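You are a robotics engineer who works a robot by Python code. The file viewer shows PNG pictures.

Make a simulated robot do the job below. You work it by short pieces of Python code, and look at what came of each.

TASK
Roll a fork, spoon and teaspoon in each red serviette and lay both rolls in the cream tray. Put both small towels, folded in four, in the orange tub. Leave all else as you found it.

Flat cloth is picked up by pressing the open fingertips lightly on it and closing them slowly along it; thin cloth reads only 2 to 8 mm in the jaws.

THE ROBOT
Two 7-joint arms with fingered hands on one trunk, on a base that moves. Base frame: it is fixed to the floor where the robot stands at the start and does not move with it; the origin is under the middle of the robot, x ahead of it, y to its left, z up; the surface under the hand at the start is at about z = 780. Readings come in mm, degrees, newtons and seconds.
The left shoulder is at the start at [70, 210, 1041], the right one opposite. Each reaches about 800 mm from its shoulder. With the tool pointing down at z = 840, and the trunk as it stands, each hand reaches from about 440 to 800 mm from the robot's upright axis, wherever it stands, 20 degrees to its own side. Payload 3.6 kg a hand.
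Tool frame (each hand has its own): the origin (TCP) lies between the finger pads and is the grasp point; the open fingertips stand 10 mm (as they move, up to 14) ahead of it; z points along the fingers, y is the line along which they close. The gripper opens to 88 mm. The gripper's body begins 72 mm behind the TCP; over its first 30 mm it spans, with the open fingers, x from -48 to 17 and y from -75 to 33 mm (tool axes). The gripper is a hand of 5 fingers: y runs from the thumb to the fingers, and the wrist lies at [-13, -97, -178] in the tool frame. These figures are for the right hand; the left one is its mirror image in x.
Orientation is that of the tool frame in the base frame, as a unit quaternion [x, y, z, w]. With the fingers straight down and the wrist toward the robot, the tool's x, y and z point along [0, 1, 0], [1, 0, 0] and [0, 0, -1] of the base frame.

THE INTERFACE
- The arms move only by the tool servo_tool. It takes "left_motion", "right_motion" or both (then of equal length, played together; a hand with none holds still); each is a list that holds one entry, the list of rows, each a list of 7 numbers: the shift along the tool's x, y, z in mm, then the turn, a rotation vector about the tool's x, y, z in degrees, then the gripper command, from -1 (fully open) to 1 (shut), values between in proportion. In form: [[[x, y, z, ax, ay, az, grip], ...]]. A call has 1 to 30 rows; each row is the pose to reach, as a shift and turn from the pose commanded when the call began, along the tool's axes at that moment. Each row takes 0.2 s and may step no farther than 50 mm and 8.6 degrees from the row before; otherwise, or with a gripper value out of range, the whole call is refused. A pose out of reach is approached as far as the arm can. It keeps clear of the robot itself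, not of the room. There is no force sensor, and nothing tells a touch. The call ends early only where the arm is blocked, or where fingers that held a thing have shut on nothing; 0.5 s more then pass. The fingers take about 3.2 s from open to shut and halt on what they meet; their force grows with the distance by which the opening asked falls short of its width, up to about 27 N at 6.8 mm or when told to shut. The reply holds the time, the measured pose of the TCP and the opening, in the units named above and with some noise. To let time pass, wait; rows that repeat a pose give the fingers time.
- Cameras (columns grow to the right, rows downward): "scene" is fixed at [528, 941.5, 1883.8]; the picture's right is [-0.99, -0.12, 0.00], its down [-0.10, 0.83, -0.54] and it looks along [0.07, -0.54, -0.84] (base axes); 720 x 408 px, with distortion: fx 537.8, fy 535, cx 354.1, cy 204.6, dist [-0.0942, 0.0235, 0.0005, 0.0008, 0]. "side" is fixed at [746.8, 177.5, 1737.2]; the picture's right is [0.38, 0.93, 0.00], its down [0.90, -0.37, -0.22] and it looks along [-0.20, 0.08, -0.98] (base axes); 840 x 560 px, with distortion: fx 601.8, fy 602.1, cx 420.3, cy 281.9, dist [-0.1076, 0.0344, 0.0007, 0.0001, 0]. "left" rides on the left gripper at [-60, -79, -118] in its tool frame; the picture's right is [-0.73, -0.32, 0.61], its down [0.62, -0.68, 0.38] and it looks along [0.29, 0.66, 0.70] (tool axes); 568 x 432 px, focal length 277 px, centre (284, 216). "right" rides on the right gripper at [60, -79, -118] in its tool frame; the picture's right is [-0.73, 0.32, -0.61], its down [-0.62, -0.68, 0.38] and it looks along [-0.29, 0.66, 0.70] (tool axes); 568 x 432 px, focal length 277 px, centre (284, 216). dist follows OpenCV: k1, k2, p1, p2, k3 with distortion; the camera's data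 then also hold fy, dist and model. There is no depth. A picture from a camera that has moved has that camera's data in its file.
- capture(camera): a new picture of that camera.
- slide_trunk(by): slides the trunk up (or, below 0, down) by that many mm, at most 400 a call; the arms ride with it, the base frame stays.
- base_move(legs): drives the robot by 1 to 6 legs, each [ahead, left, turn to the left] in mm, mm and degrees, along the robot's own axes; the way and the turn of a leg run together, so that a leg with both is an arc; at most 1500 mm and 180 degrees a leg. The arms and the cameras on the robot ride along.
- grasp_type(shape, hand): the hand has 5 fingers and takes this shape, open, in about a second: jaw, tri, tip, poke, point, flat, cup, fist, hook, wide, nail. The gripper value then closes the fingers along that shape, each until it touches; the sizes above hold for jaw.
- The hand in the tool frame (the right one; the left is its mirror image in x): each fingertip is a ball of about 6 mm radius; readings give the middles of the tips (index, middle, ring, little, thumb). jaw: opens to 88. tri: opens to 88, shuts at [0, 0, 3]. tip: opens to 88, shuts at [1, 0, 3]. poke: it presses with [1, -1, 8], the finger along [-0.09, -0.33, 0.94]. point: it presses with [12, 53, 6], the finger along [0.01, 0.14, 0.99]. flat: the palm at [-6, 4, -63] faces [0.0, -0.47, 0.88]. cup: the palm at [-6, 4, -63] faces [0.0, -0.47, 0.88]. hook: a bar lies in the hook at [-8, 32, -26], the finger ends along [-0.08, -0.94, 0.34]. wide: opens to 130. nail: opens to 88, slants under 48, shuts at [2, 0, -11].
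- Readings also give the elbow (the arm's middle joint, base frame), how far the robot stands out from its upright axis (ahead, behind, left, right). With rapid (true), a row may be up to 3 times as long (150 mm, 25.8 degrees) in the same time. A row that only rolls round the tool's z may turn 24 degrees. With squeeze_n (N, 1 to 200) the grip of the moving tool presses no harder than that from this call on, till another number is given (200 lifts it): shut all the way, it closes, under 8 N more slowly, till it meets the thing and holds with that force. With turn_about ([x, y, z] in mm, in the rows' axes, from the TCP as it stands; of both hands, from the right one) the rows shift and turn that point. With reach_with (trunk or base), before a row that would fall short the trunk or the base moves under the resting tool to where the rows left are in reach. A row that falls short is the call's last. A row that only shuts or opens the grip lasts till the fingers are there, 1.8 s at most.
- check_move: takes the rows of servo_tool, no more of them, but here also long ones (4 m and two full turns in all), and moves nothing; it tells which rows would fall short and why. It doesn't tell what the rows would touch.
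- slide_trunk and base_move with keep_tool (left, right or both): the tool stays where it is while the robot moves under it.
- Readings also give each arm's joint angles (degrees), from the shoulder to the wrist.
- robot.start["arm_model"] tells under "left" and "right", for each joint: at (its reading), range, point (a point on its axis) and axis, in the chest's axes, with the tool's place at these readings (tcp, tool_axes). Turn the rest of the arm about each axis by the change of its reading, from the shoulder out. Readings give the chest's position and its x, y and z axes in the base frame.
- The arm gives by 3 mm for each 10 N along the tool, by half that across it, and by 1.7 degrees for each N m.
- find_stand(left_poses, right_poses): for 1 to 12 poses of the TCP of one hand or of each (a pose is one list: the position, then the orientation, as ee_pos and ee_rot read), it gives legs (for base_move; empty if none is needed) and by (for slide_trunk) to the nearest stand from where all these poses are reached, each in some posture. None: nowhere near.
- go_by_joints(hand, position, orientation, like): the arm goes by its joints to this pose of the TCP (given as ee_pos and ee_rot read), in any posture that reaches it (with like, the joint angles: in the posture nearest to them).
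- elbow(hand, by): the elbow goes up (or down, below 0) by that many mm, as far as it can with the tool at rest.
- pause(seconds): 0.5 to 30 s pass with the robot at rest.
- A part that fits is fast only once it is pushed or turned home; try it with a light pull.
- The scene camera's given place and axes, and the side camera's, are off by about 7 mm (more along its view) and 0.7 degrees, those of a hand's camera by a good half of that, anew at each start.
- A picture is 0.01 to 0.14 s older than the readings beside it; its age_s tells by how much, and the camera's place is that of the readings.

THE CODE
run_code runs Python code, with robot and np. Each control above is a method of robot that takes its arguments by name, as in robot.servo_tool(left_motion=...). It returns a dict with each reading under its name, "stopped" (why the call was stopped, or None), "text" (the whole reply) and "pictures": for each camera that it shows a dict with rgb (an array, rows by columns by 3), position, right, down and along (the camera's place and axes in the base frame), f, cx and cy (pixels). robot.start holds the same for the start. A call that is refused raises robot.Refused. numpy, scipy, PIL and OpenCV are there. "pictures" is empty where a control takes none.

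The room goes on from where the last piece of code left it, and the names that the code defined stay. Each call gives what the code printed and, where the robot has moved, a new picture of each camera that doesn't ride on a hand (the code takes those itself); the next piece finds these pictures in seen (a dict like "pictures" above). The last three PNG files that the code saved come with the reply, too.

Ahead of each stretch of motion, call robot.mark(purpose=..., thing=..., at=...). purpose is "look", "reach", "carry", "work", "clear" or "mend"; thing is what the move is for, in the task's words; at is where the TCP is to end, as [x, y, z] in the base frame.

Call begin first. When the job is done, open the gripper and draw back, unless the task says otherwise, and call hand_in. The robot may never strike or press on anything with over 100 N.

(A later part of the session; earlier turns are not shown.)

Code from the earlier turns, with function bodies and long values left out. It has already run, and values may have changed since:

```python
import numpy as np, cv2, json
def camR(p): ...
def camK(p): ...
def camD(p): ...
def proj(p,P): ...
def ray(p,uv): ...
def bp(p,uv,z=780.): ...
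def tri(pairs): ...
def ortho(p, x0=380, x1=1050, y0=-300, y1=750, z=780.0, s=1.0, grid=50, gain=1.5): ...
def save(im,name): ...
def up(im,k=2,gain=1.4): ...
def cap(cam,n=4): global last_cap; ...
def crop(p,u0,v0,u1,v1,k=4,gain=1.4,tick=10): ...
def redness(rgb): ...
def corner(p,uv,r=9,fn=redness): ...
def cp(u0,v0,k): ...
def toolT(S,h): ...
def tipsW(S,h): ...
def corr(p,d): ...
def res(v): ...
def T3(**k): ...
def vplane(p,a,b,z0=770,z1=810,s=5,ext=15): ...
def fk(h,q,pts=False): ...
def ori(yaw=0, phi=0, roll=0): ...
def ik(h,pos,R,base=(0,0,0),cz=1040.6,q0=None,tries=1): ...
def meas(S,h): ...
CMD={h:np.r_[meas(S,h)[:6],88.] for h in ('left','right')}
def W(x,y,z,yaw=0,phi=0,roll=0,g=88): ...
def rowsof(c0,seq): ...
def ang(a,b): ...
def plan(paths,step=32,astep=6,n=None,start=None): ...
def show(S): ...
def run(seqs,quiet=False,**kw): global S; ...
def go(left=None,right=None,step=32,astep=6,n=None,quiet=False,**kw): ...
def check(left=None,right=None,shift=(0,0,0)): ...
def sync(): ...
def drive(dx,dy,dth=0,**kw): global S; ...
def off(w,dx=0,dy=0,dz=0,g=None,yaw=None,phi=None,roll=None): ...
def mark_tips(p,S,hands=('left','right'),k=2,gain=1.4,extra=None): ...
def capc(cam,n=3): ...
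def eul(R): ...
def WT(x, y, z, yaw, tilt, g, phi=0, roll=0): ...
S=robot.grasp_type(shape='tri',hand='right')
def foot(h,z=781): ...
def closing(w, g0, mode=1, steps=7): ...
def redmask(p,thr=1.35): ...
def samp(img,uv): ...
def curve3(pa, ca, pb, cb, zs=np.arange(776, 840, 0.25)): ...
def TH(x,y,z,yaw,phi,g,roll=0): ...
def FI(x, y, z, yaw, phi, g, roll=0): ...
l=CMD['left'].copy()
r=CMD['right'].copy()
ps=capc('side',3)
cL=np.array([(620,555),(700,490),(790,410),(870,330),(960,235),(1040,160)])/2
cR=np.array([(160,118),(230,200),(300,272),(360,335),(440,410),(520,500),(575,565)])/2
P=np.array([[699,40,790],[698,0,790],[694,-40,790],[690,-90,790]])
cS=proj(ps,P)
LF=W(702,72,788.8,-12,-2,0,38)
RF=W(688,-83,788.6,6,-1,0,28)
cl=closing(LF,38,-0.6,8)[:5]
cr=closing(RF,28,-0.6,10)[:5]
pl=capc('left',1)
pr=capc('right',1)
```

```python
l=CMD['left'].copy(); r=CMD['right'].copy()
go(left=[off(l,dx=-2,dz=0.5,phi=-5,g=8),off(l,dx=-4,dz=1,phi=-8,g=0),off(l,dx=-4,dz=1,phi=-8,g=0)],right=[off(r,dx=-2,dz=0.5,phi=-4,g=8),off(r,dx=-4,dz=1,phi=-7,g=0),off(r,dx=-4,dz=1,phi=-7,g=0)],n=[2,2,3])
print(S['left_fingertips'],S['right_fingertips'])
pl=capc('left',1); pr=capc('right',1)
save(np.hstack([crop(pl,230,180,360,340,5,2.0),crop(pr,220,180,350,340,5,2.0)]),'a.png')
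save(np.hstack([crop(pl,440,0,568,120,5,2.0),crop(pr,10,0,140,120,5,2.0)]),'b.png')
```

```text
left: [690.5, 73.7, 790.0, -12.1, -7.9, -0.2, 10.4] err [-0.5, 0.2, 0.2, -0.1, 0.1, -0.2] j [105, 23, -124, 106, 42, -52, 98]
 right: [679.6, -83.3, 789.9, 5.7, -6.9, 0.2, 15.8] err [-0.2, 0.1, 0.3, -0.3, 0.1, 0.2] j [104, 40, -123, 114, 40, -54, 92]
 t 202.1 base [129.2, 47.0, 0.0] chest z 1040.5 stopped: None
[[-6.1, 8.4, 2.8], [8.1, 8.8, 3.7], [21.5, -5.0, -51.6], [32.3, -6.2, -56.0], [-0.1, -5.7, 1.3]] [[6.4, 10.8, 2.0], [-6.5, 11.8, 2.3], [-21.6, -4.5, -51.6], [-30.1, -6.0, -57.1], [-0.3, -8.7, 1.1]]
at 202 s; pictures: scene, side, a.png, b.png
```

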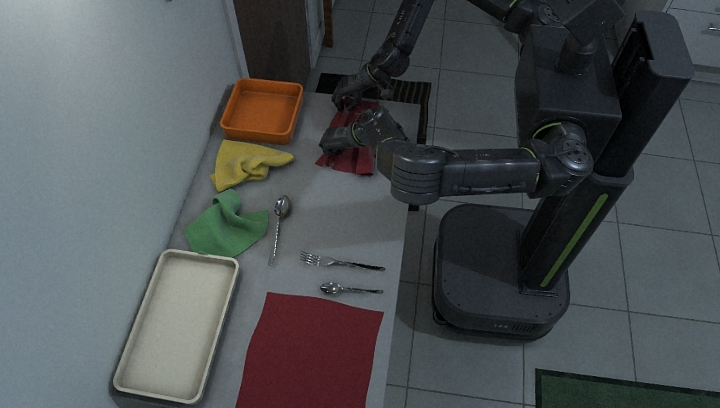

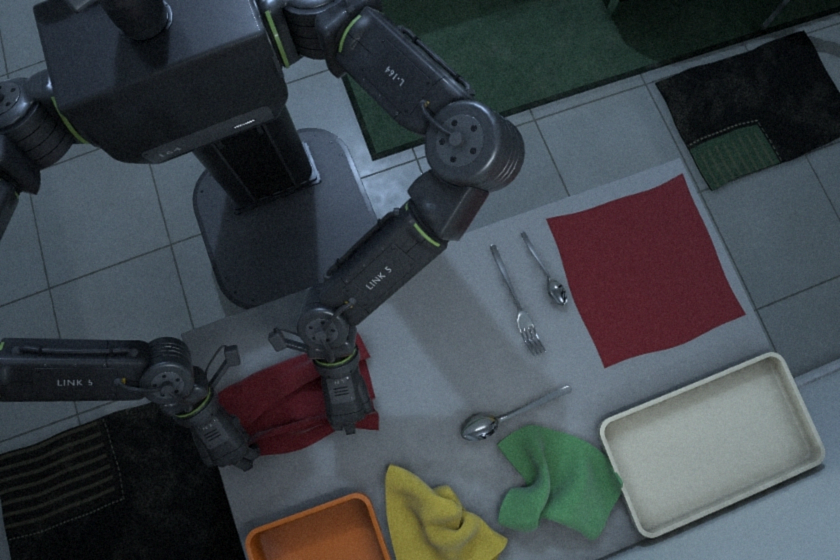

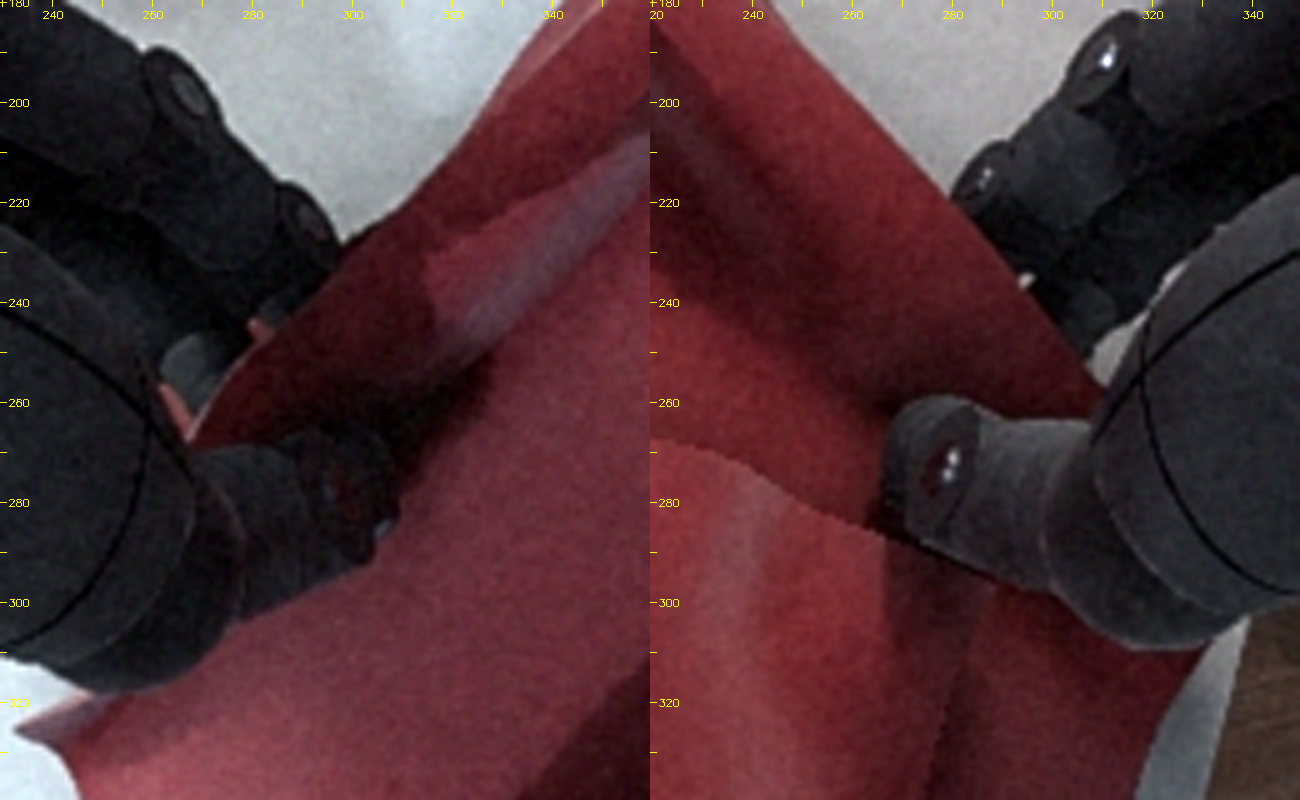

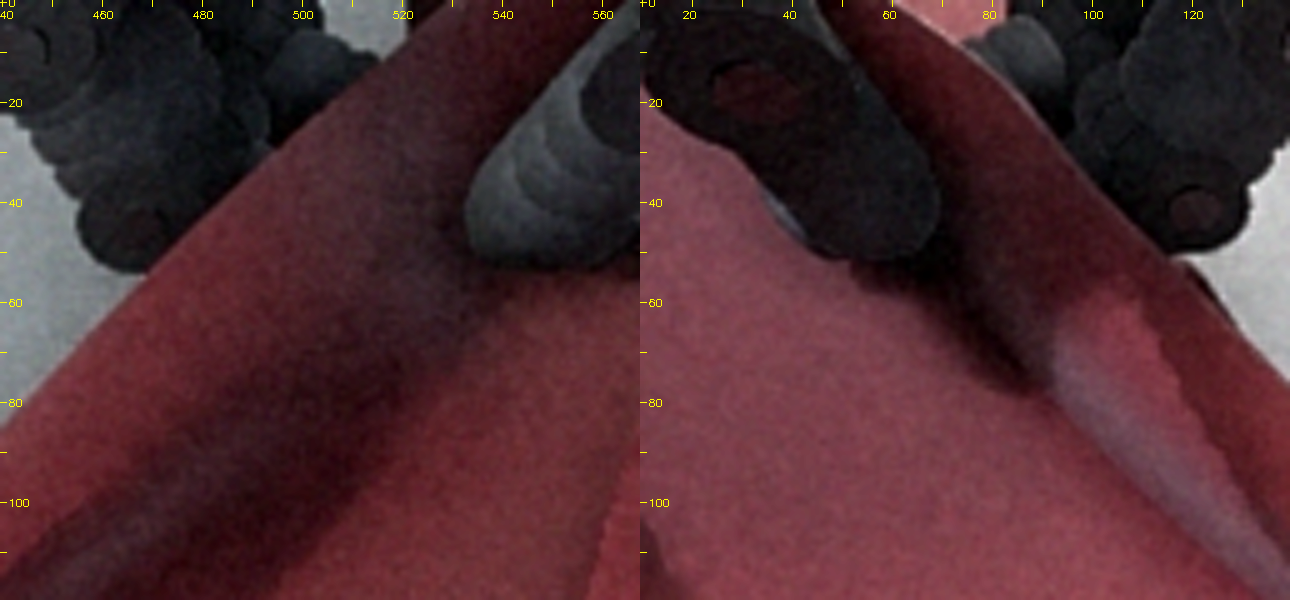

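```python
l=CMD['left'].copy(); r=CMD['right'].copy()
go(left=[off(l,dx=-1,dz=1)],right=[off(r,dx=-2,dz=1)],n=[6],squeeze_n=6)
print(S['left_fingertips'],S['right_fingertips'])
pl=capc('left',1); pr=capc('right',1)
save(np.hstack([crop(pl,230,180,360,340,5,2.0),crop(pr,220,180,350,340,5,2.0)]),'a.png')
save(np.hstack([crop(pl,440,0,568,120,5,2.0),crop(pr,10,0,140,120,5,2.0)]),'b.png')
```

```text
left: [690.3, 73.9, 790.6, -12.1, -7.9, -0.2, 7.0] err [0.3, 0.4, -0.2, -0.1, 0.1, -0.2] j [105, 23, -124, 106, 42, -52, 98]
 right: [677.4, -83.5, 790.8, 5.9, -6.9, 0.2, 7.7] err [-0.4, -0.1, 0.2, -0.1, 0.1, 0.2] j [104, 40, -123, 114, 40, -54, 92]
 t 203.9 base [129.2, 47.0, 0.0] chest z 1040.5 stopped: None
[[-7.7, 7.3, 2.0], [8.1, 7.6, 2.3], [21.4, -3.5, -55.2], [30.9, -4.6, -58.9], [-1.0, -4.9, 0.4]] [[6.1, 7.5, 1.6], [-7.1, 7.8, 2.3], [-20.9, -3.8, -55.6], [-30.5, -4.8, -58.9], [1.6, -4.4, 1.8]]
at 204 s; pictures: scene, side, a.png, b.png
```

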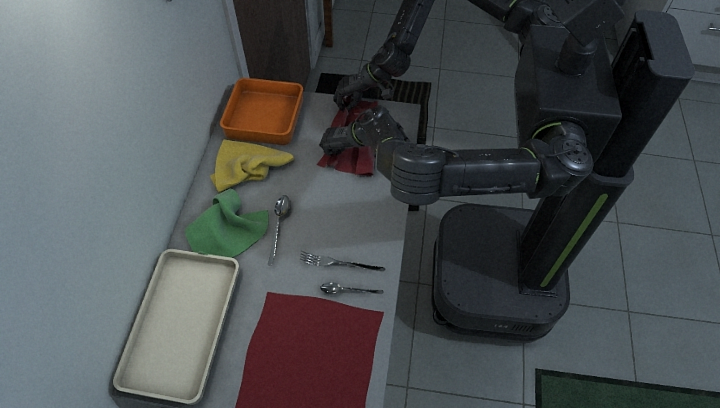

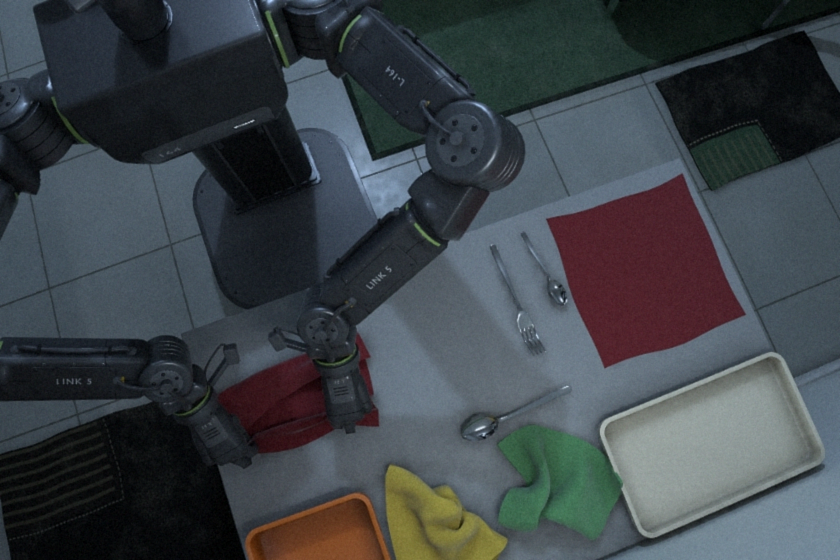

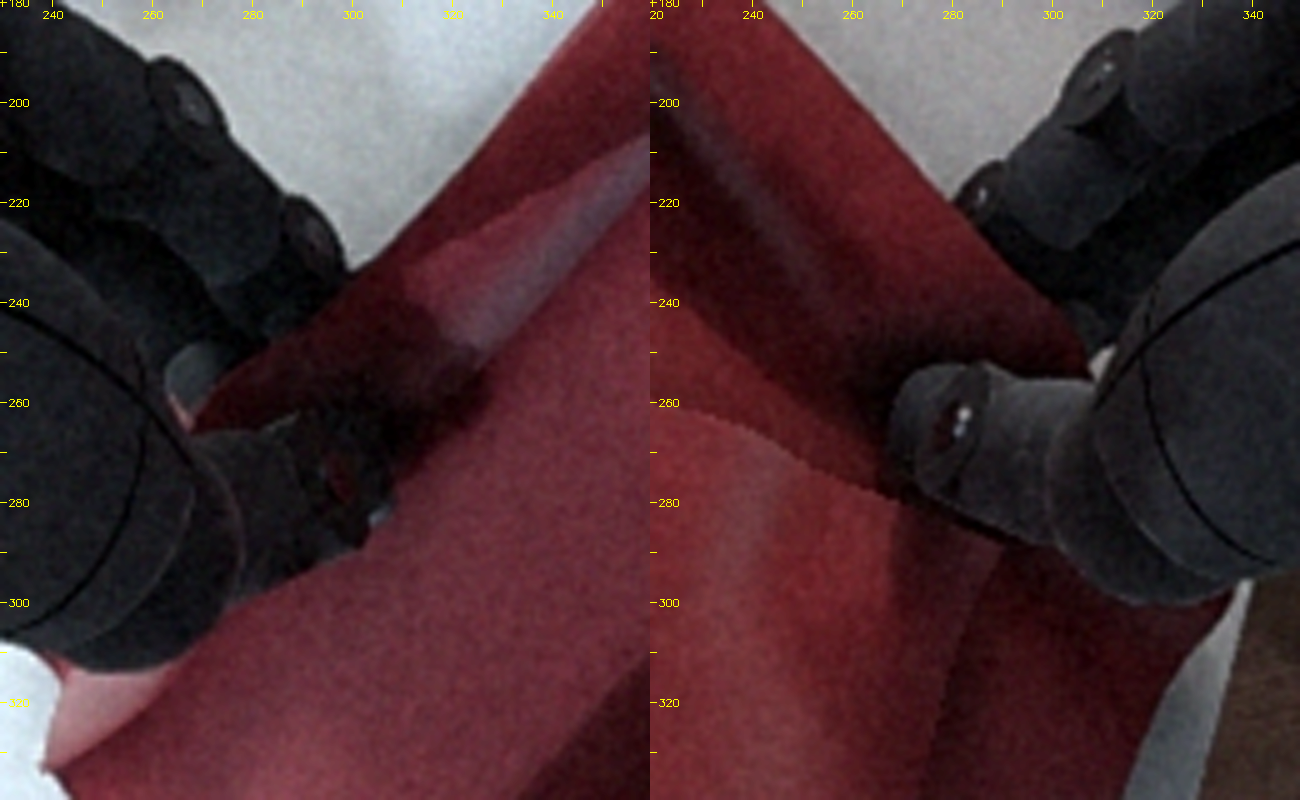

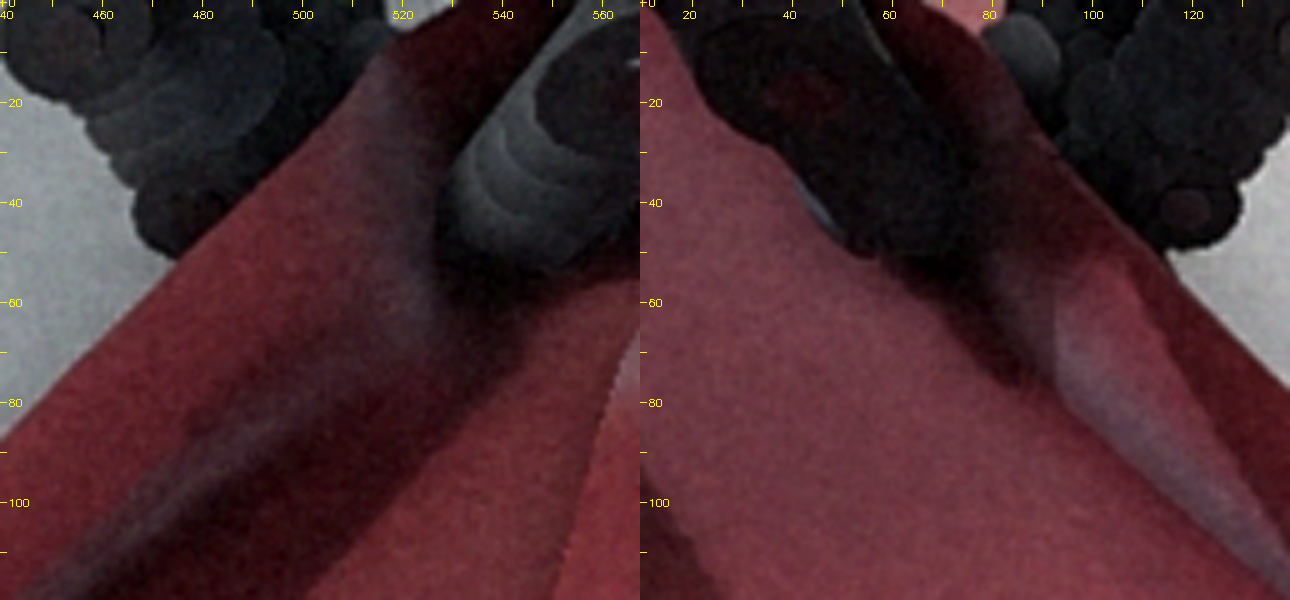

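```python
pL=[W(679,74,811,-12,-12,0,0),W(656,74,831,-12,-20,0,0),W(628,74,835,-12,-29,0,0),W(601,74,820,-12,-36,0,0)]
pR=[W(667,-83,809,6,-12,0,0),W(645,-83,828,6,-20,0,0),W(618,-83,831,6,-29,0,0),W(588,-83,809,6,-36,0,0)]
check(left=pL,right=pR)
for h,p in (('left',pL),('right',pR)):
    print([ik(h,w[:3],ori(*w[3:6]),(129,47,0),1040,q0=S[h+'_joint angles']) for w in p])
```

```text
left hand would fall short: row 4 (row 4: joint 3, 6 at its end (1 is at the shoulder); short by 12.0 mm and 3.0 degrees; another posture of the arm reaches the last pose; with reach_with the robot looks for a place from which the rows are in reach)
left fingertips at the last pose, as now bent (base frame): [[606.0, 66.0, 822.0], [609.0, 81.0, 822.0], [571.0, 102.0, 862.0], [569.0, 113.0, 864.0], [597.0, 74.0, 816.0]]
right fingertips at the last pose, as now bent (base frame): [[595.0, -75.0, 812.0], [596.0, -89.0, 812.0], [555.0, -107.0, 852.0], [552.0, -118.0, 854.0], [585.0, -82.0, 806.0]]
[(array([  97.,   28., -113.,  110.,   36.,  -61.,   93.]), np.float64(0.0)), (array([  99.,   30., -114.,  120.,   25.,  -68.,  102.]), np.float64(0.0)), (array([ 101.,   28., -122.,  129.,   12.,  -77.,  114.]), np.float64(0.0)), (array([ 25.,  27., -56., 133., -20., -75.,  54.]), np.float64(0.0))]
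[(array([  93.,   47., -109.,  120.,   32.,  -63.,   87.]), np.float64(0.0)), (array([  96.,   50., -113.,  129.,   20.,  -68.,   96.]), np.float64(0.0)), (array([  89.,   52., -113.,  137.,    3.,  -76.,  101.]), np.float64(0.0)), (array([ 36.,  54., -70., 140., -19., -75.,  79.]), np.float64(0.0))]
at 204 s; pictures: scene, side
```

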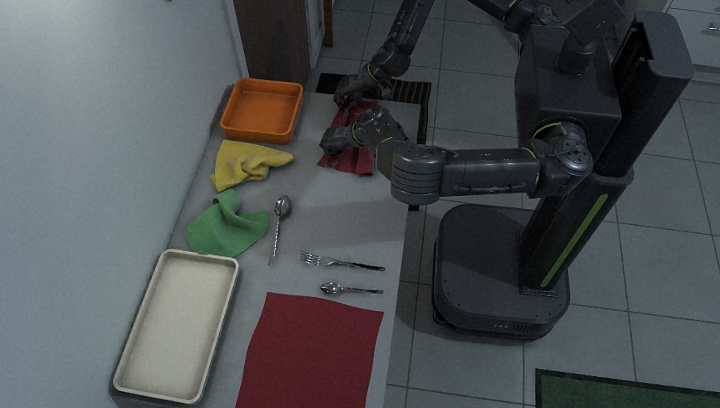

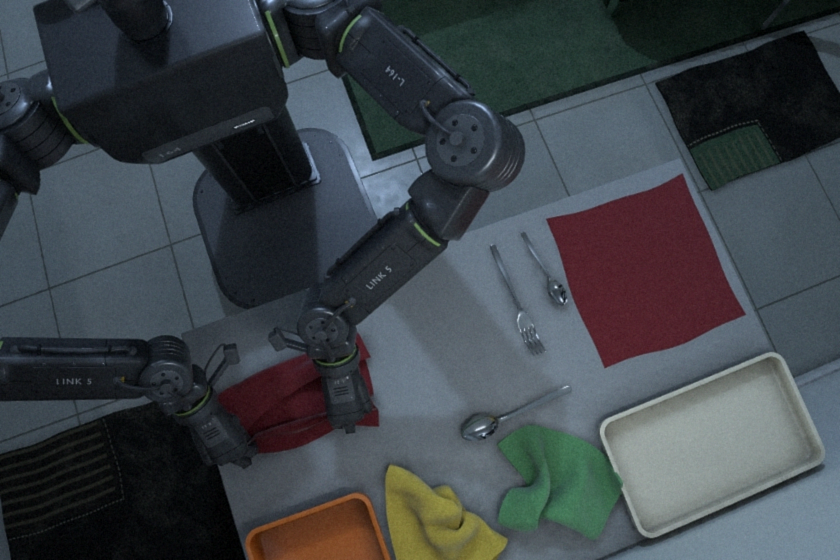

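```python
pL=[W(679,74,811,-12,-11,0,0),W(656,74,831,-13,-16,0,0),W(628,74,835,-15,-21,0,0),W(601,74,820,-17,-25,0,0)]
pR=[W(667,-83,809,6,-11,0,0),W(645,-83,828,7,-16,0,0),W(618,-83,831,9,-21,0,0),W(588,-83,809,11,-25,0,0)]
check(left=pL,right=pR)
robot.mark(purpose='work',thing='red serviette',at=[601,74,820])
try: go(left=pL,right=pR,step=11,astep=5)
except Exception as e: print(e)
print(S['left_fingertips'],S['right_fingertips'])
pl=capc('left',2); pr=capc('right',2); ps=capc('side',3)
save(up(pl['rgb'],2,1.4),'a.png'); save(up(pr['rgb'],2,1.4),'b.png'); save(ortho(ps,480,760,-170,180,795,3,20),'c.png')
```

```text
every row is in reach
left fingertips at the last pose, as now bent (base frame): [[606.0, 65.0, 821.0], [610.0, 80.0, 821.0], [582.0, 102.0, 868.0], [582.0, 113.0, 871.0], [597.0, 75.0, 817.0]]
right fingertips at the last pose, as now bent (base frame): [[594.0, -74.0, 811.0], [597.0, -88.0, 811.0], [566.0, -108.0, 858.0], [565.0, -119.0, 860.0], [584.0, -82.0, 807.0]]
 left: [600.8, 74.4, 820.4, -16.9, -24.8, -0.1, 7.0] err [-0.2, 0.4, 0.4, 0.1, 0.2, -0.1] j [103, 30, -126, 133, 12, -74, 114]
 right: [587.9, -82.7, 808.8, 10.9, -25.2, -0.2, 7.1] err [-0.1, 0.3, -0.2, -0.1, -0.2, -0.2] j [97, 51, -126, 140, 2, -72, 106]
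 t 207.1 base [129.2, 47.0, 0.0] chest z 1040.6 stopped: None
[[-7.7, 7.3, 2.0], [8.1, 7.6, 2.3], [21.4, -3.5, -55.2], [30.9, -4.6, -58.9], [-1.0, -4.9, 0.4]] [[6.1, 7.5, 1.6], [-7.1, 7.8, 2.3], [-20.9, -3.8, -55.6], [-30.5, -4.8, -58.9], [1.6, -4.4, 1.8]]
at 207 s; pictures: scene, side, a.png, b.png, c.png
```

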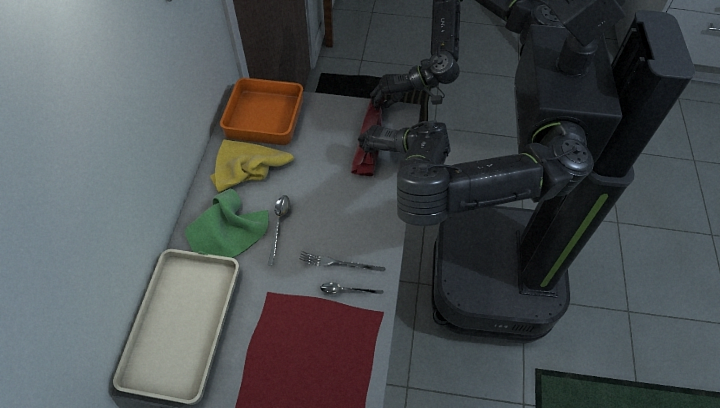

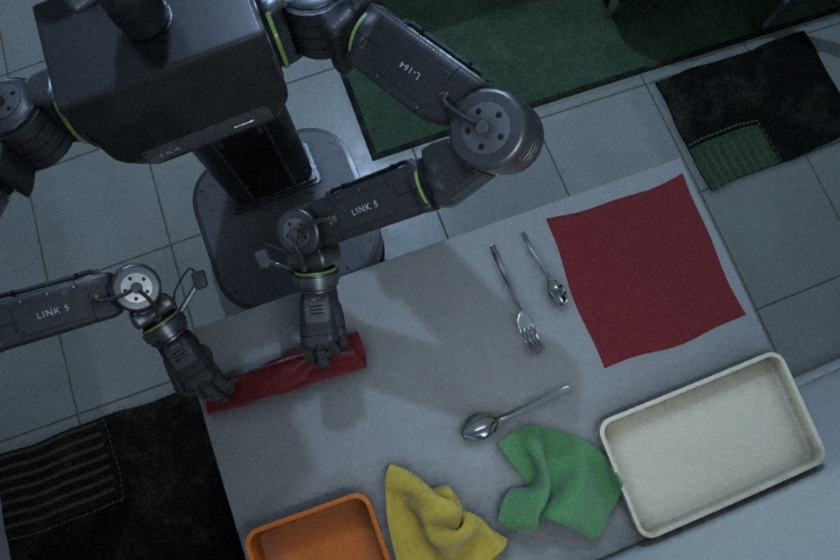

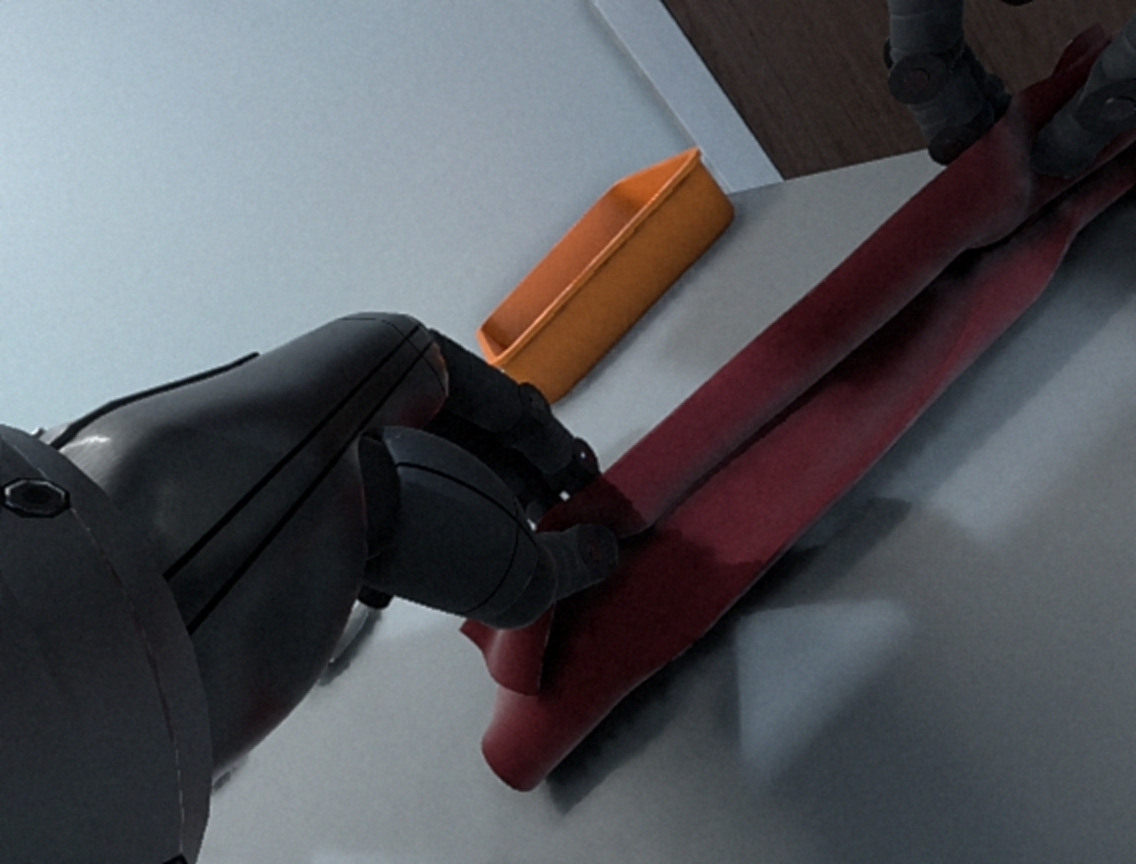

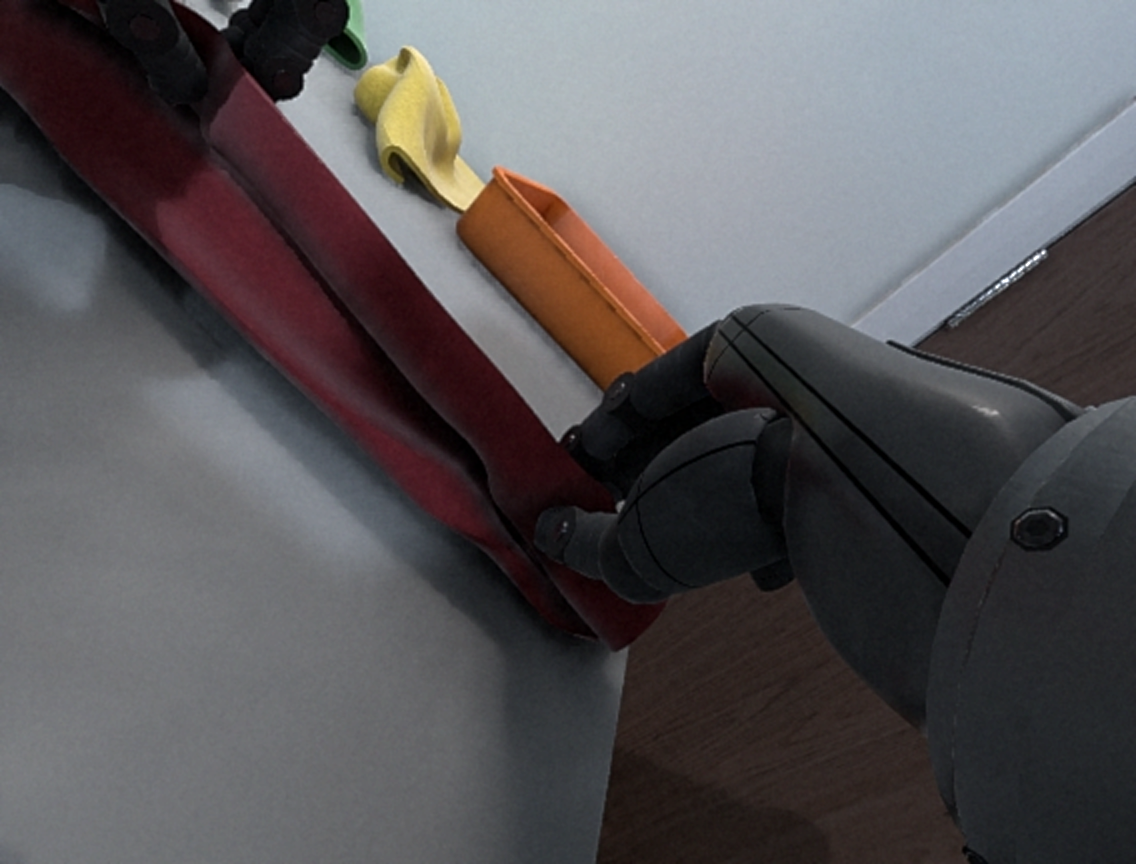

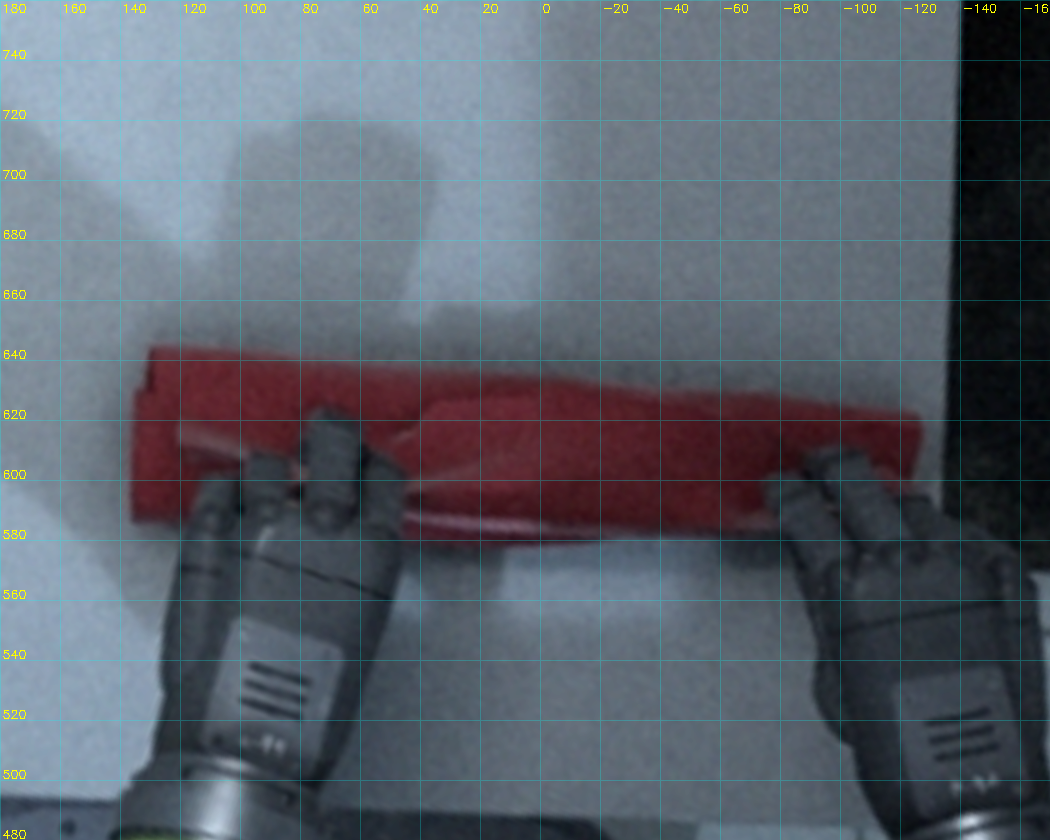

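```python
pc=capc('scene',5); ps=capc('side',5)
save(crop(pc,340,130,400,185,16,2.0),'a.png'); save(crop(ps,195,320,380,425,6,2.2),'b.png')
```

```text
at 207 s; pictures: a.png, b.png
```

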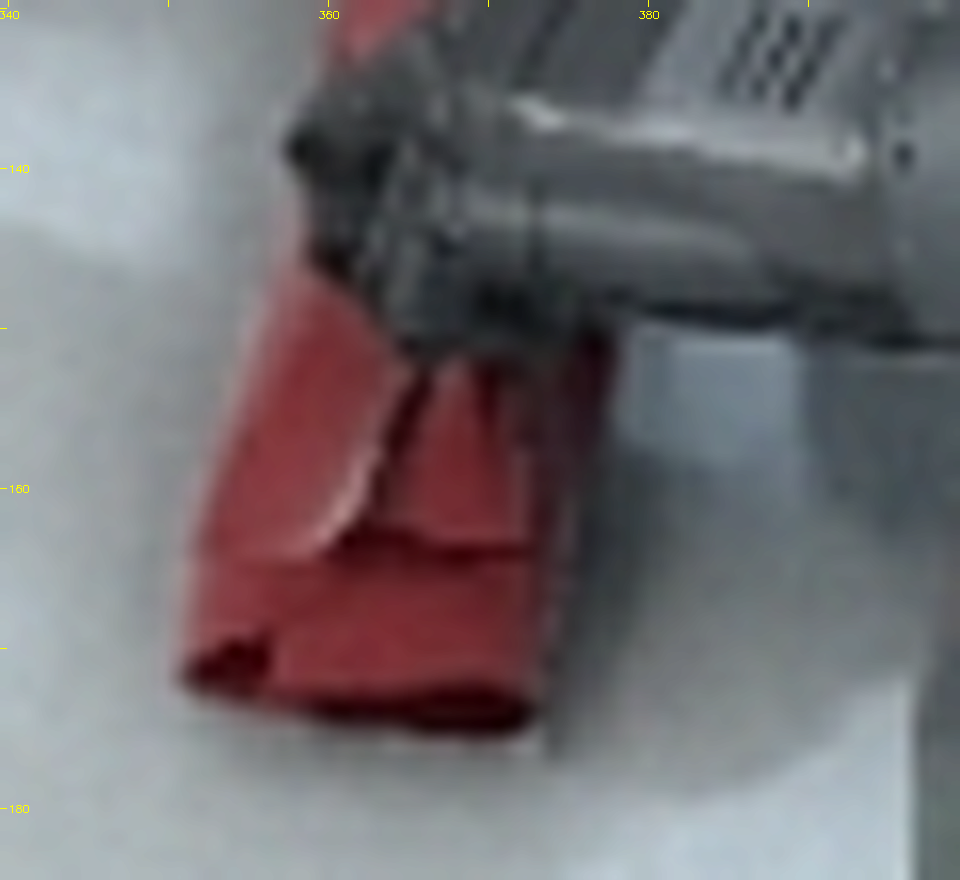

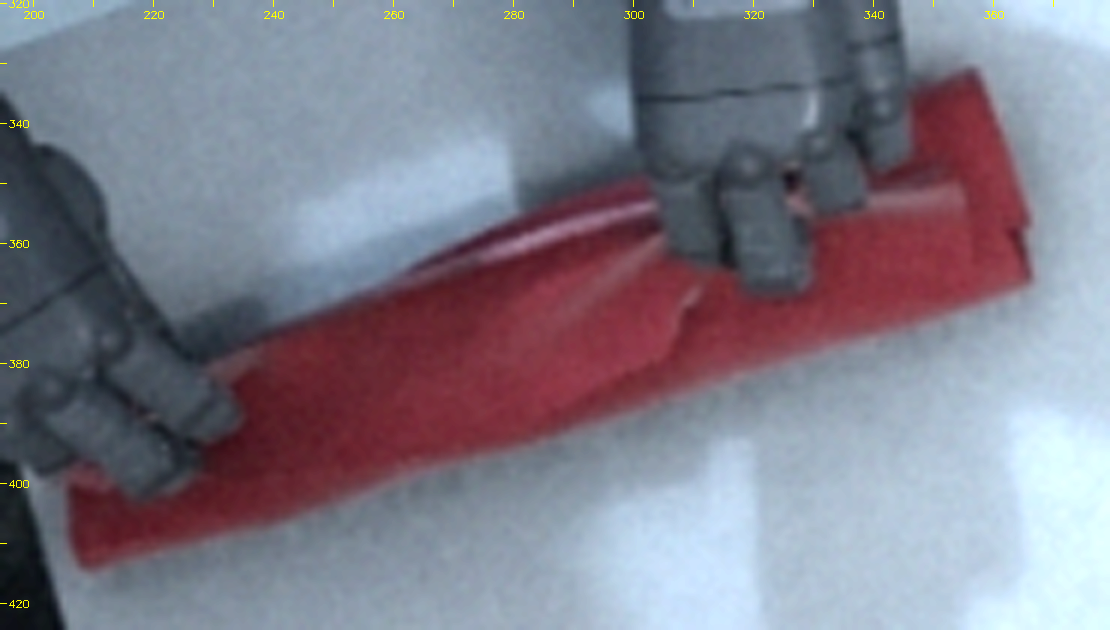

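```python
def FT(x,y,z,yaw,phi,g,roll=0):
    R=ori(yaw,phi,roll); p=np.array([x,y,z])-R@np.array([0,(g/2+6.3),3.0]); return W(*p,yaw,phi,roll,g)
pL=[FT(607,72,819,-17,-12,20),FT(602,72,816,-17,4,34),FT(586,72,811,-17,14,36),FT(575,72,798,-17,14,36),FT(563,72,788.5,-17,14,36),FT(535,72,787,-17,16,36),FT(524,72,797,-17,18,36)]
pR=[FT(596,-81,807,11,-12,20),FT(593,-81,801,11,4,34),FT(582,-81,798,11,14,36),FT(573,-81,792,11,14,36),FT(562,-81,788.5,11,14,36),FT(533,-81,787,11,16,36),FT(520,-81,797,11,18,36)]
print(np.round(pL,1)); check(left=pL,right=pR)
for h,p in (('left',pL),('right',pR)):
    print([ik(h,w[:3],ori(*w[3:6]),(129,47,0),1040,q0=S[h+'_joint angles']) for w in p[-3:]])
```

```text
[[591.2  76.8 818.5 -17.  -12.    0.   20. ]
 [580.   78.7 820.6 -17.    4.    0.   34. ]
 [564.1  78.7 819.8 -17.   14.    0.   36. ]
 [553.1  78.7 806.8 -17.   14.    0.   36. ]
 [541.1  78.7 797.3 -17.   14.    0.   36. ]
 [513.5  78.6 796.6 -17.   16.    0.   36. ]
 [502.8  78.5 807.4 -17.   18.    0.   36. ]]
every row is in reach
left fingertips at the last pose, as now bent (base frame): [[506.0, 70.0, 803.0], [511.0, 85.0, 803.0], [522.0, 95.0, 860.0], [525.0, 105.0, 865.0], [497.0, 79.0, 808.0]]
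right fingertips at the last pose, as now bent (base frame): [[504.0, -77.0, 803.0], [506.0, -91.0, 803.0], [516.0, -103.0, 861.0], [517.0, -113.0, 865.0], [494.0, -85.0, 808.0]]
[(array([ 109.,   26., -120.,  123.,   68.,  -60.,   87.]), np.float64(0.0)), (array([ 111.,   25., -121.,  127.,   69.,  -60.,   91.]), np.float64(0.0)), (array([ 114.,   24., -121.,  128.,   74.,  -59.,   90.]), np.float64(0.0))]
[(array([ 107.,   48., -120.,  131.,   64.,  -64.,   79.]), np.float64(0.0)), (array([ 110.,   48., -122.,  135.,   65.,  -64.,   83.]), np.float64(0.0)), (array([ 113.,   47., -123.,  137.,   69.,  -64.,   83.]), np.float64(0.0))]
at 207 s; pictures: scene, side
```

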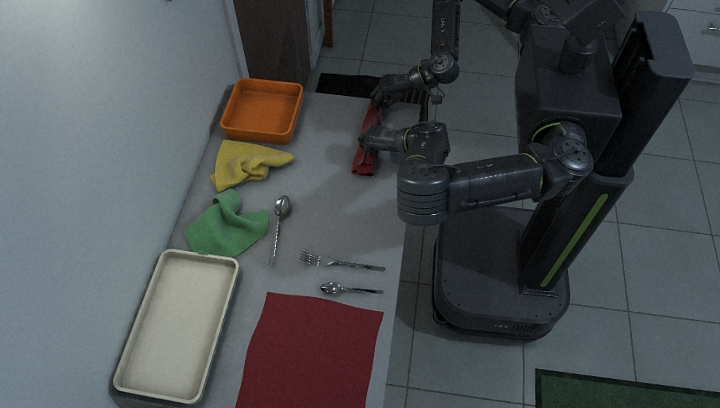

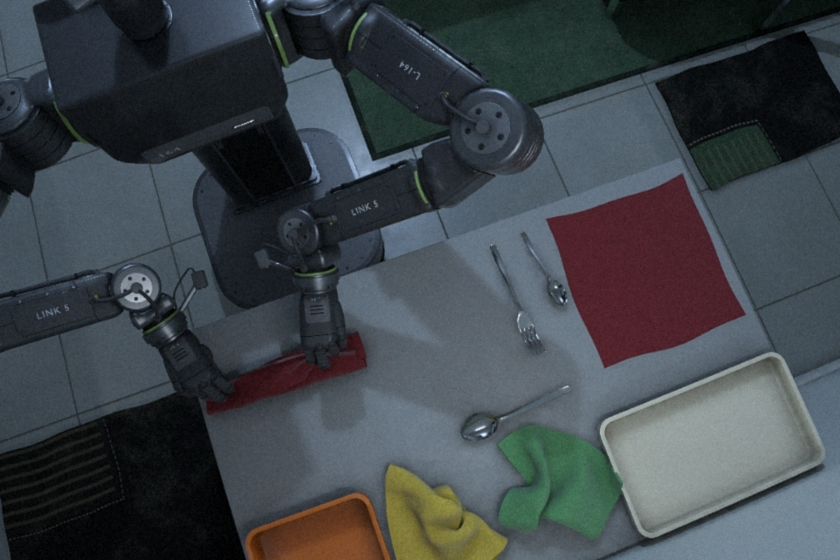

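```python
robot.mark(purpose='work',thing='red serviette',at=[513,79,797])
try: go(left=pL[:5],right=pR[:5],step=8,astep=5.5,n=[4,4,2,2,2])
except Exception as e: print(e)
pl=capc('left',2); pr=capc('right',2); ps=capc('side',3)
save(up(pl['rgb'],2,1.4),'a.png'); save(up(pr['rgb'],2,1.4),'b.png'); save(ortho(ps,480,700,-170,180,795,3,20),'c.png')
```

```text
left: [541.5, 78.8, 797.4, -17.0, 13.9, -0.1, 36.0] err [0.4, 0.1, 0.1, -0.0, -0.1, -0.1] j [113, 25, -124, 124, 68, -56, 90]
 right: [540.0, -85.4, 797.4, 11.0, 13.9, 0.1, 33.8] err [0.4, -0.0, 0.1, 0.0, -0.1, 0.1] j [112, 45, -124, 131, 64, -61, 82]
 t 210.4 base [129.2, 47.0, 0.0] chest z 1041.0 stopped: None
at 211 s; pictures: scene, side, a.png, b.png, c.png
```

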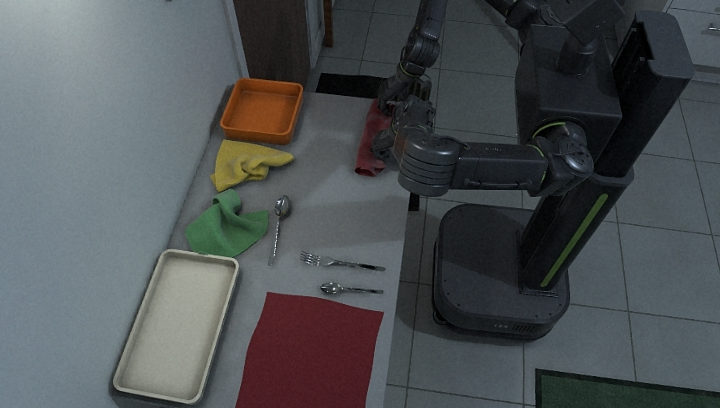

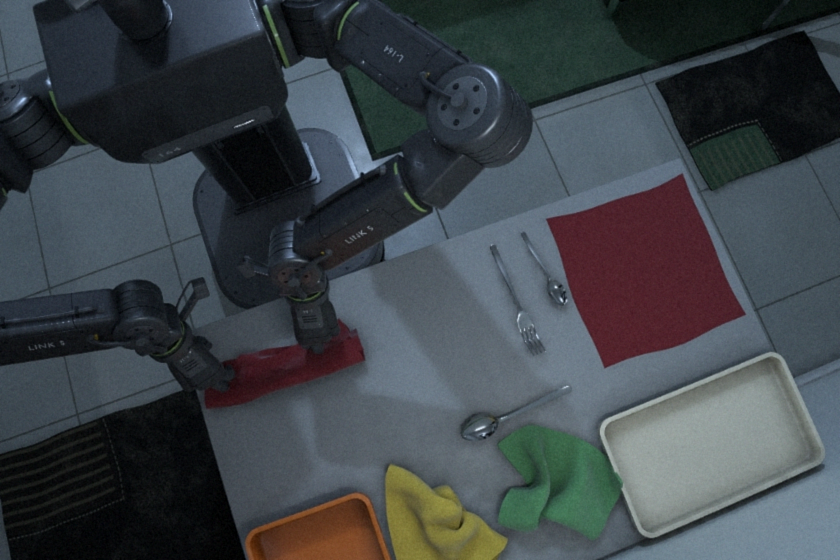

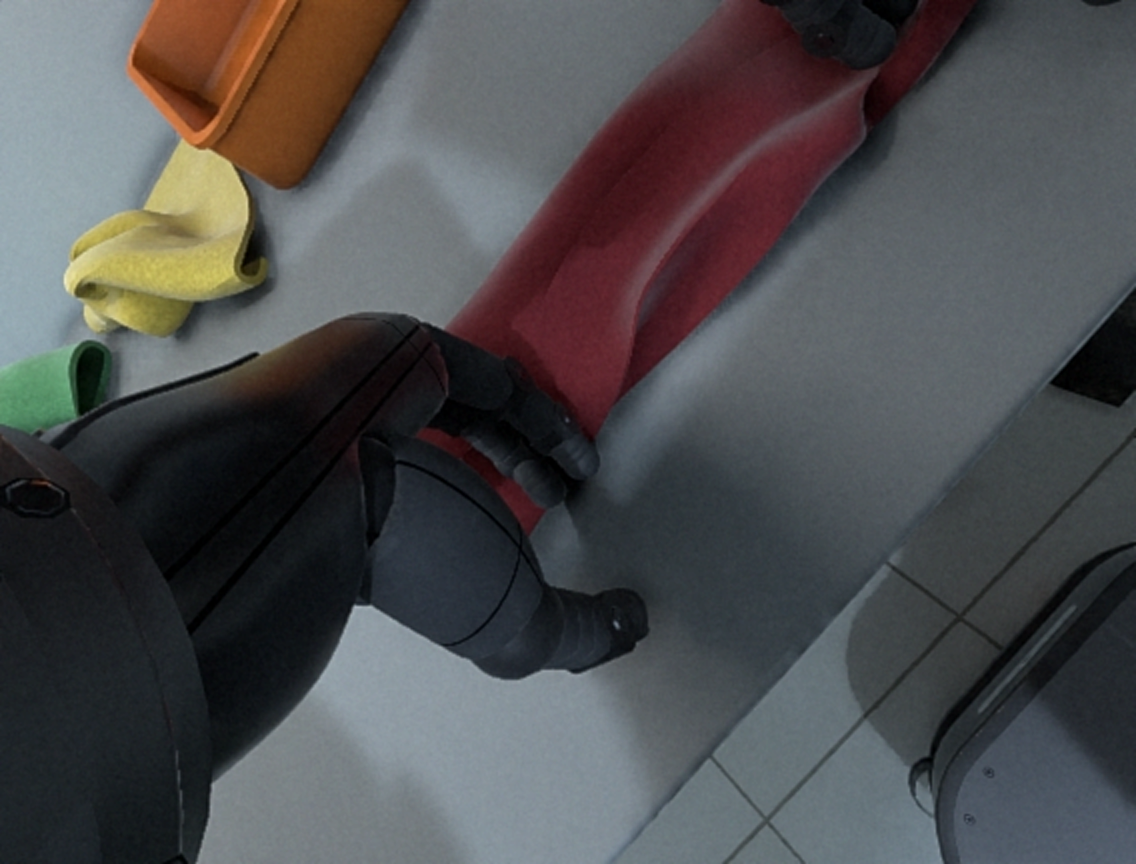

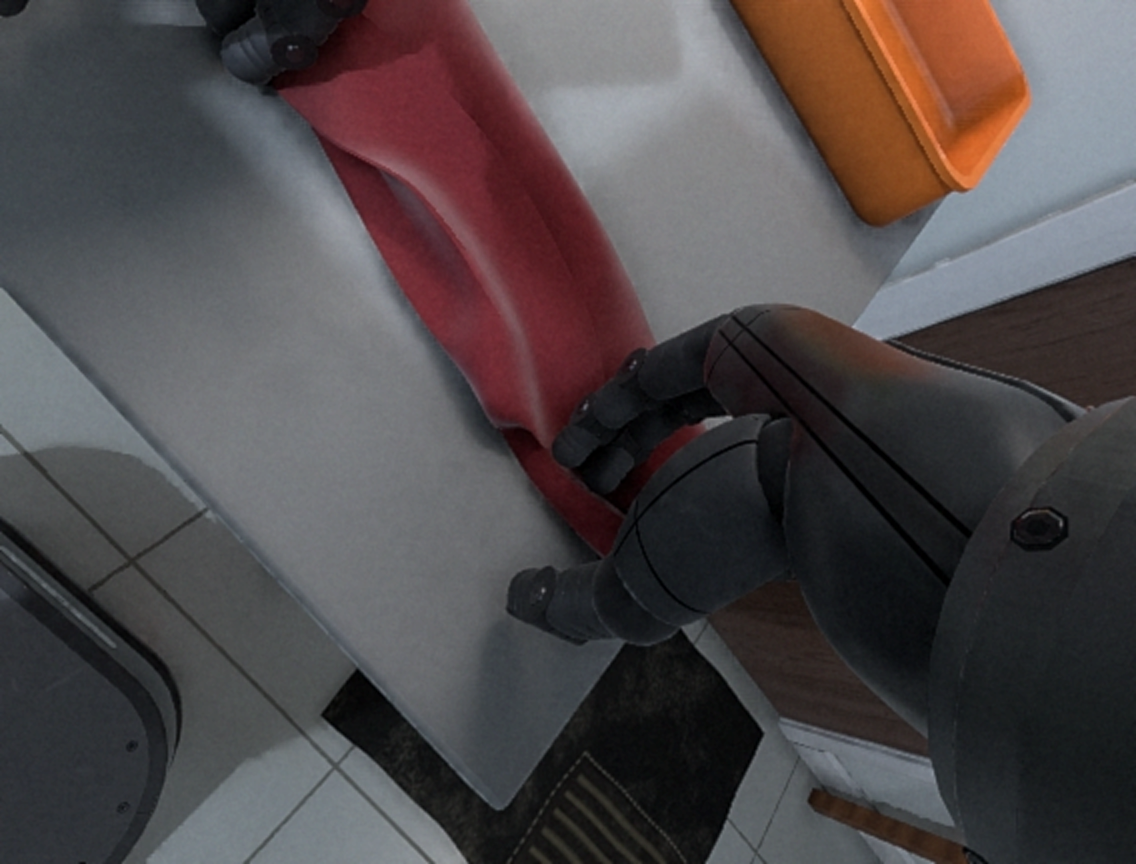

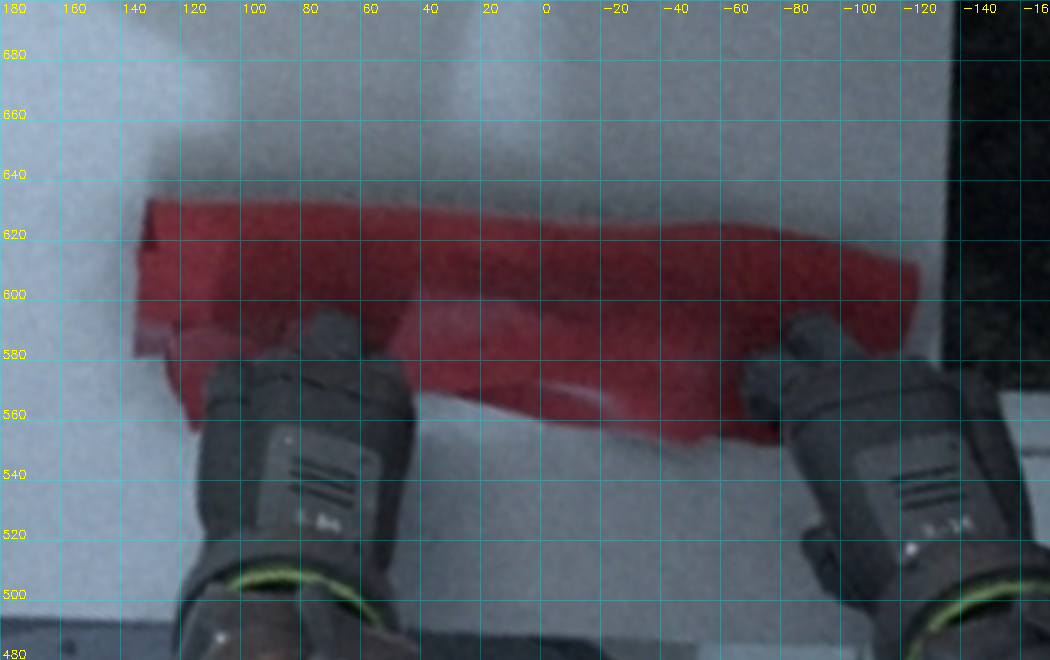

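```python
def enh(im,s=6,k=4):
    g=im.astype(np.float32); b=cv2.GaussianBlur(g,(0,0),s); g=cv2.GaussianBlur(g,(0,0),1.0)
    return np.clip(b*1.2+(g-b)*k,0,255).astype(np.uint8)
pl=capc('left',5); pr=capc('right',5); ps=capc('side',6); pc=capc('scene',6)
save(enh(ortho(ps,520,660,-150,160,795,4,0),12,4),'a.png')
save(np.vstack([enh(ortho(pl,520,660,-150,160,795,4,0),12,4),enh(ortho(pr,520,660,-150,160,795,4,0),12,4)]),'b.png')
save(crop(pc,345,135,400,185,16,2.0),'c.png')
```

```text
at 211 s; pictures: a.png, b.png, c.png
```

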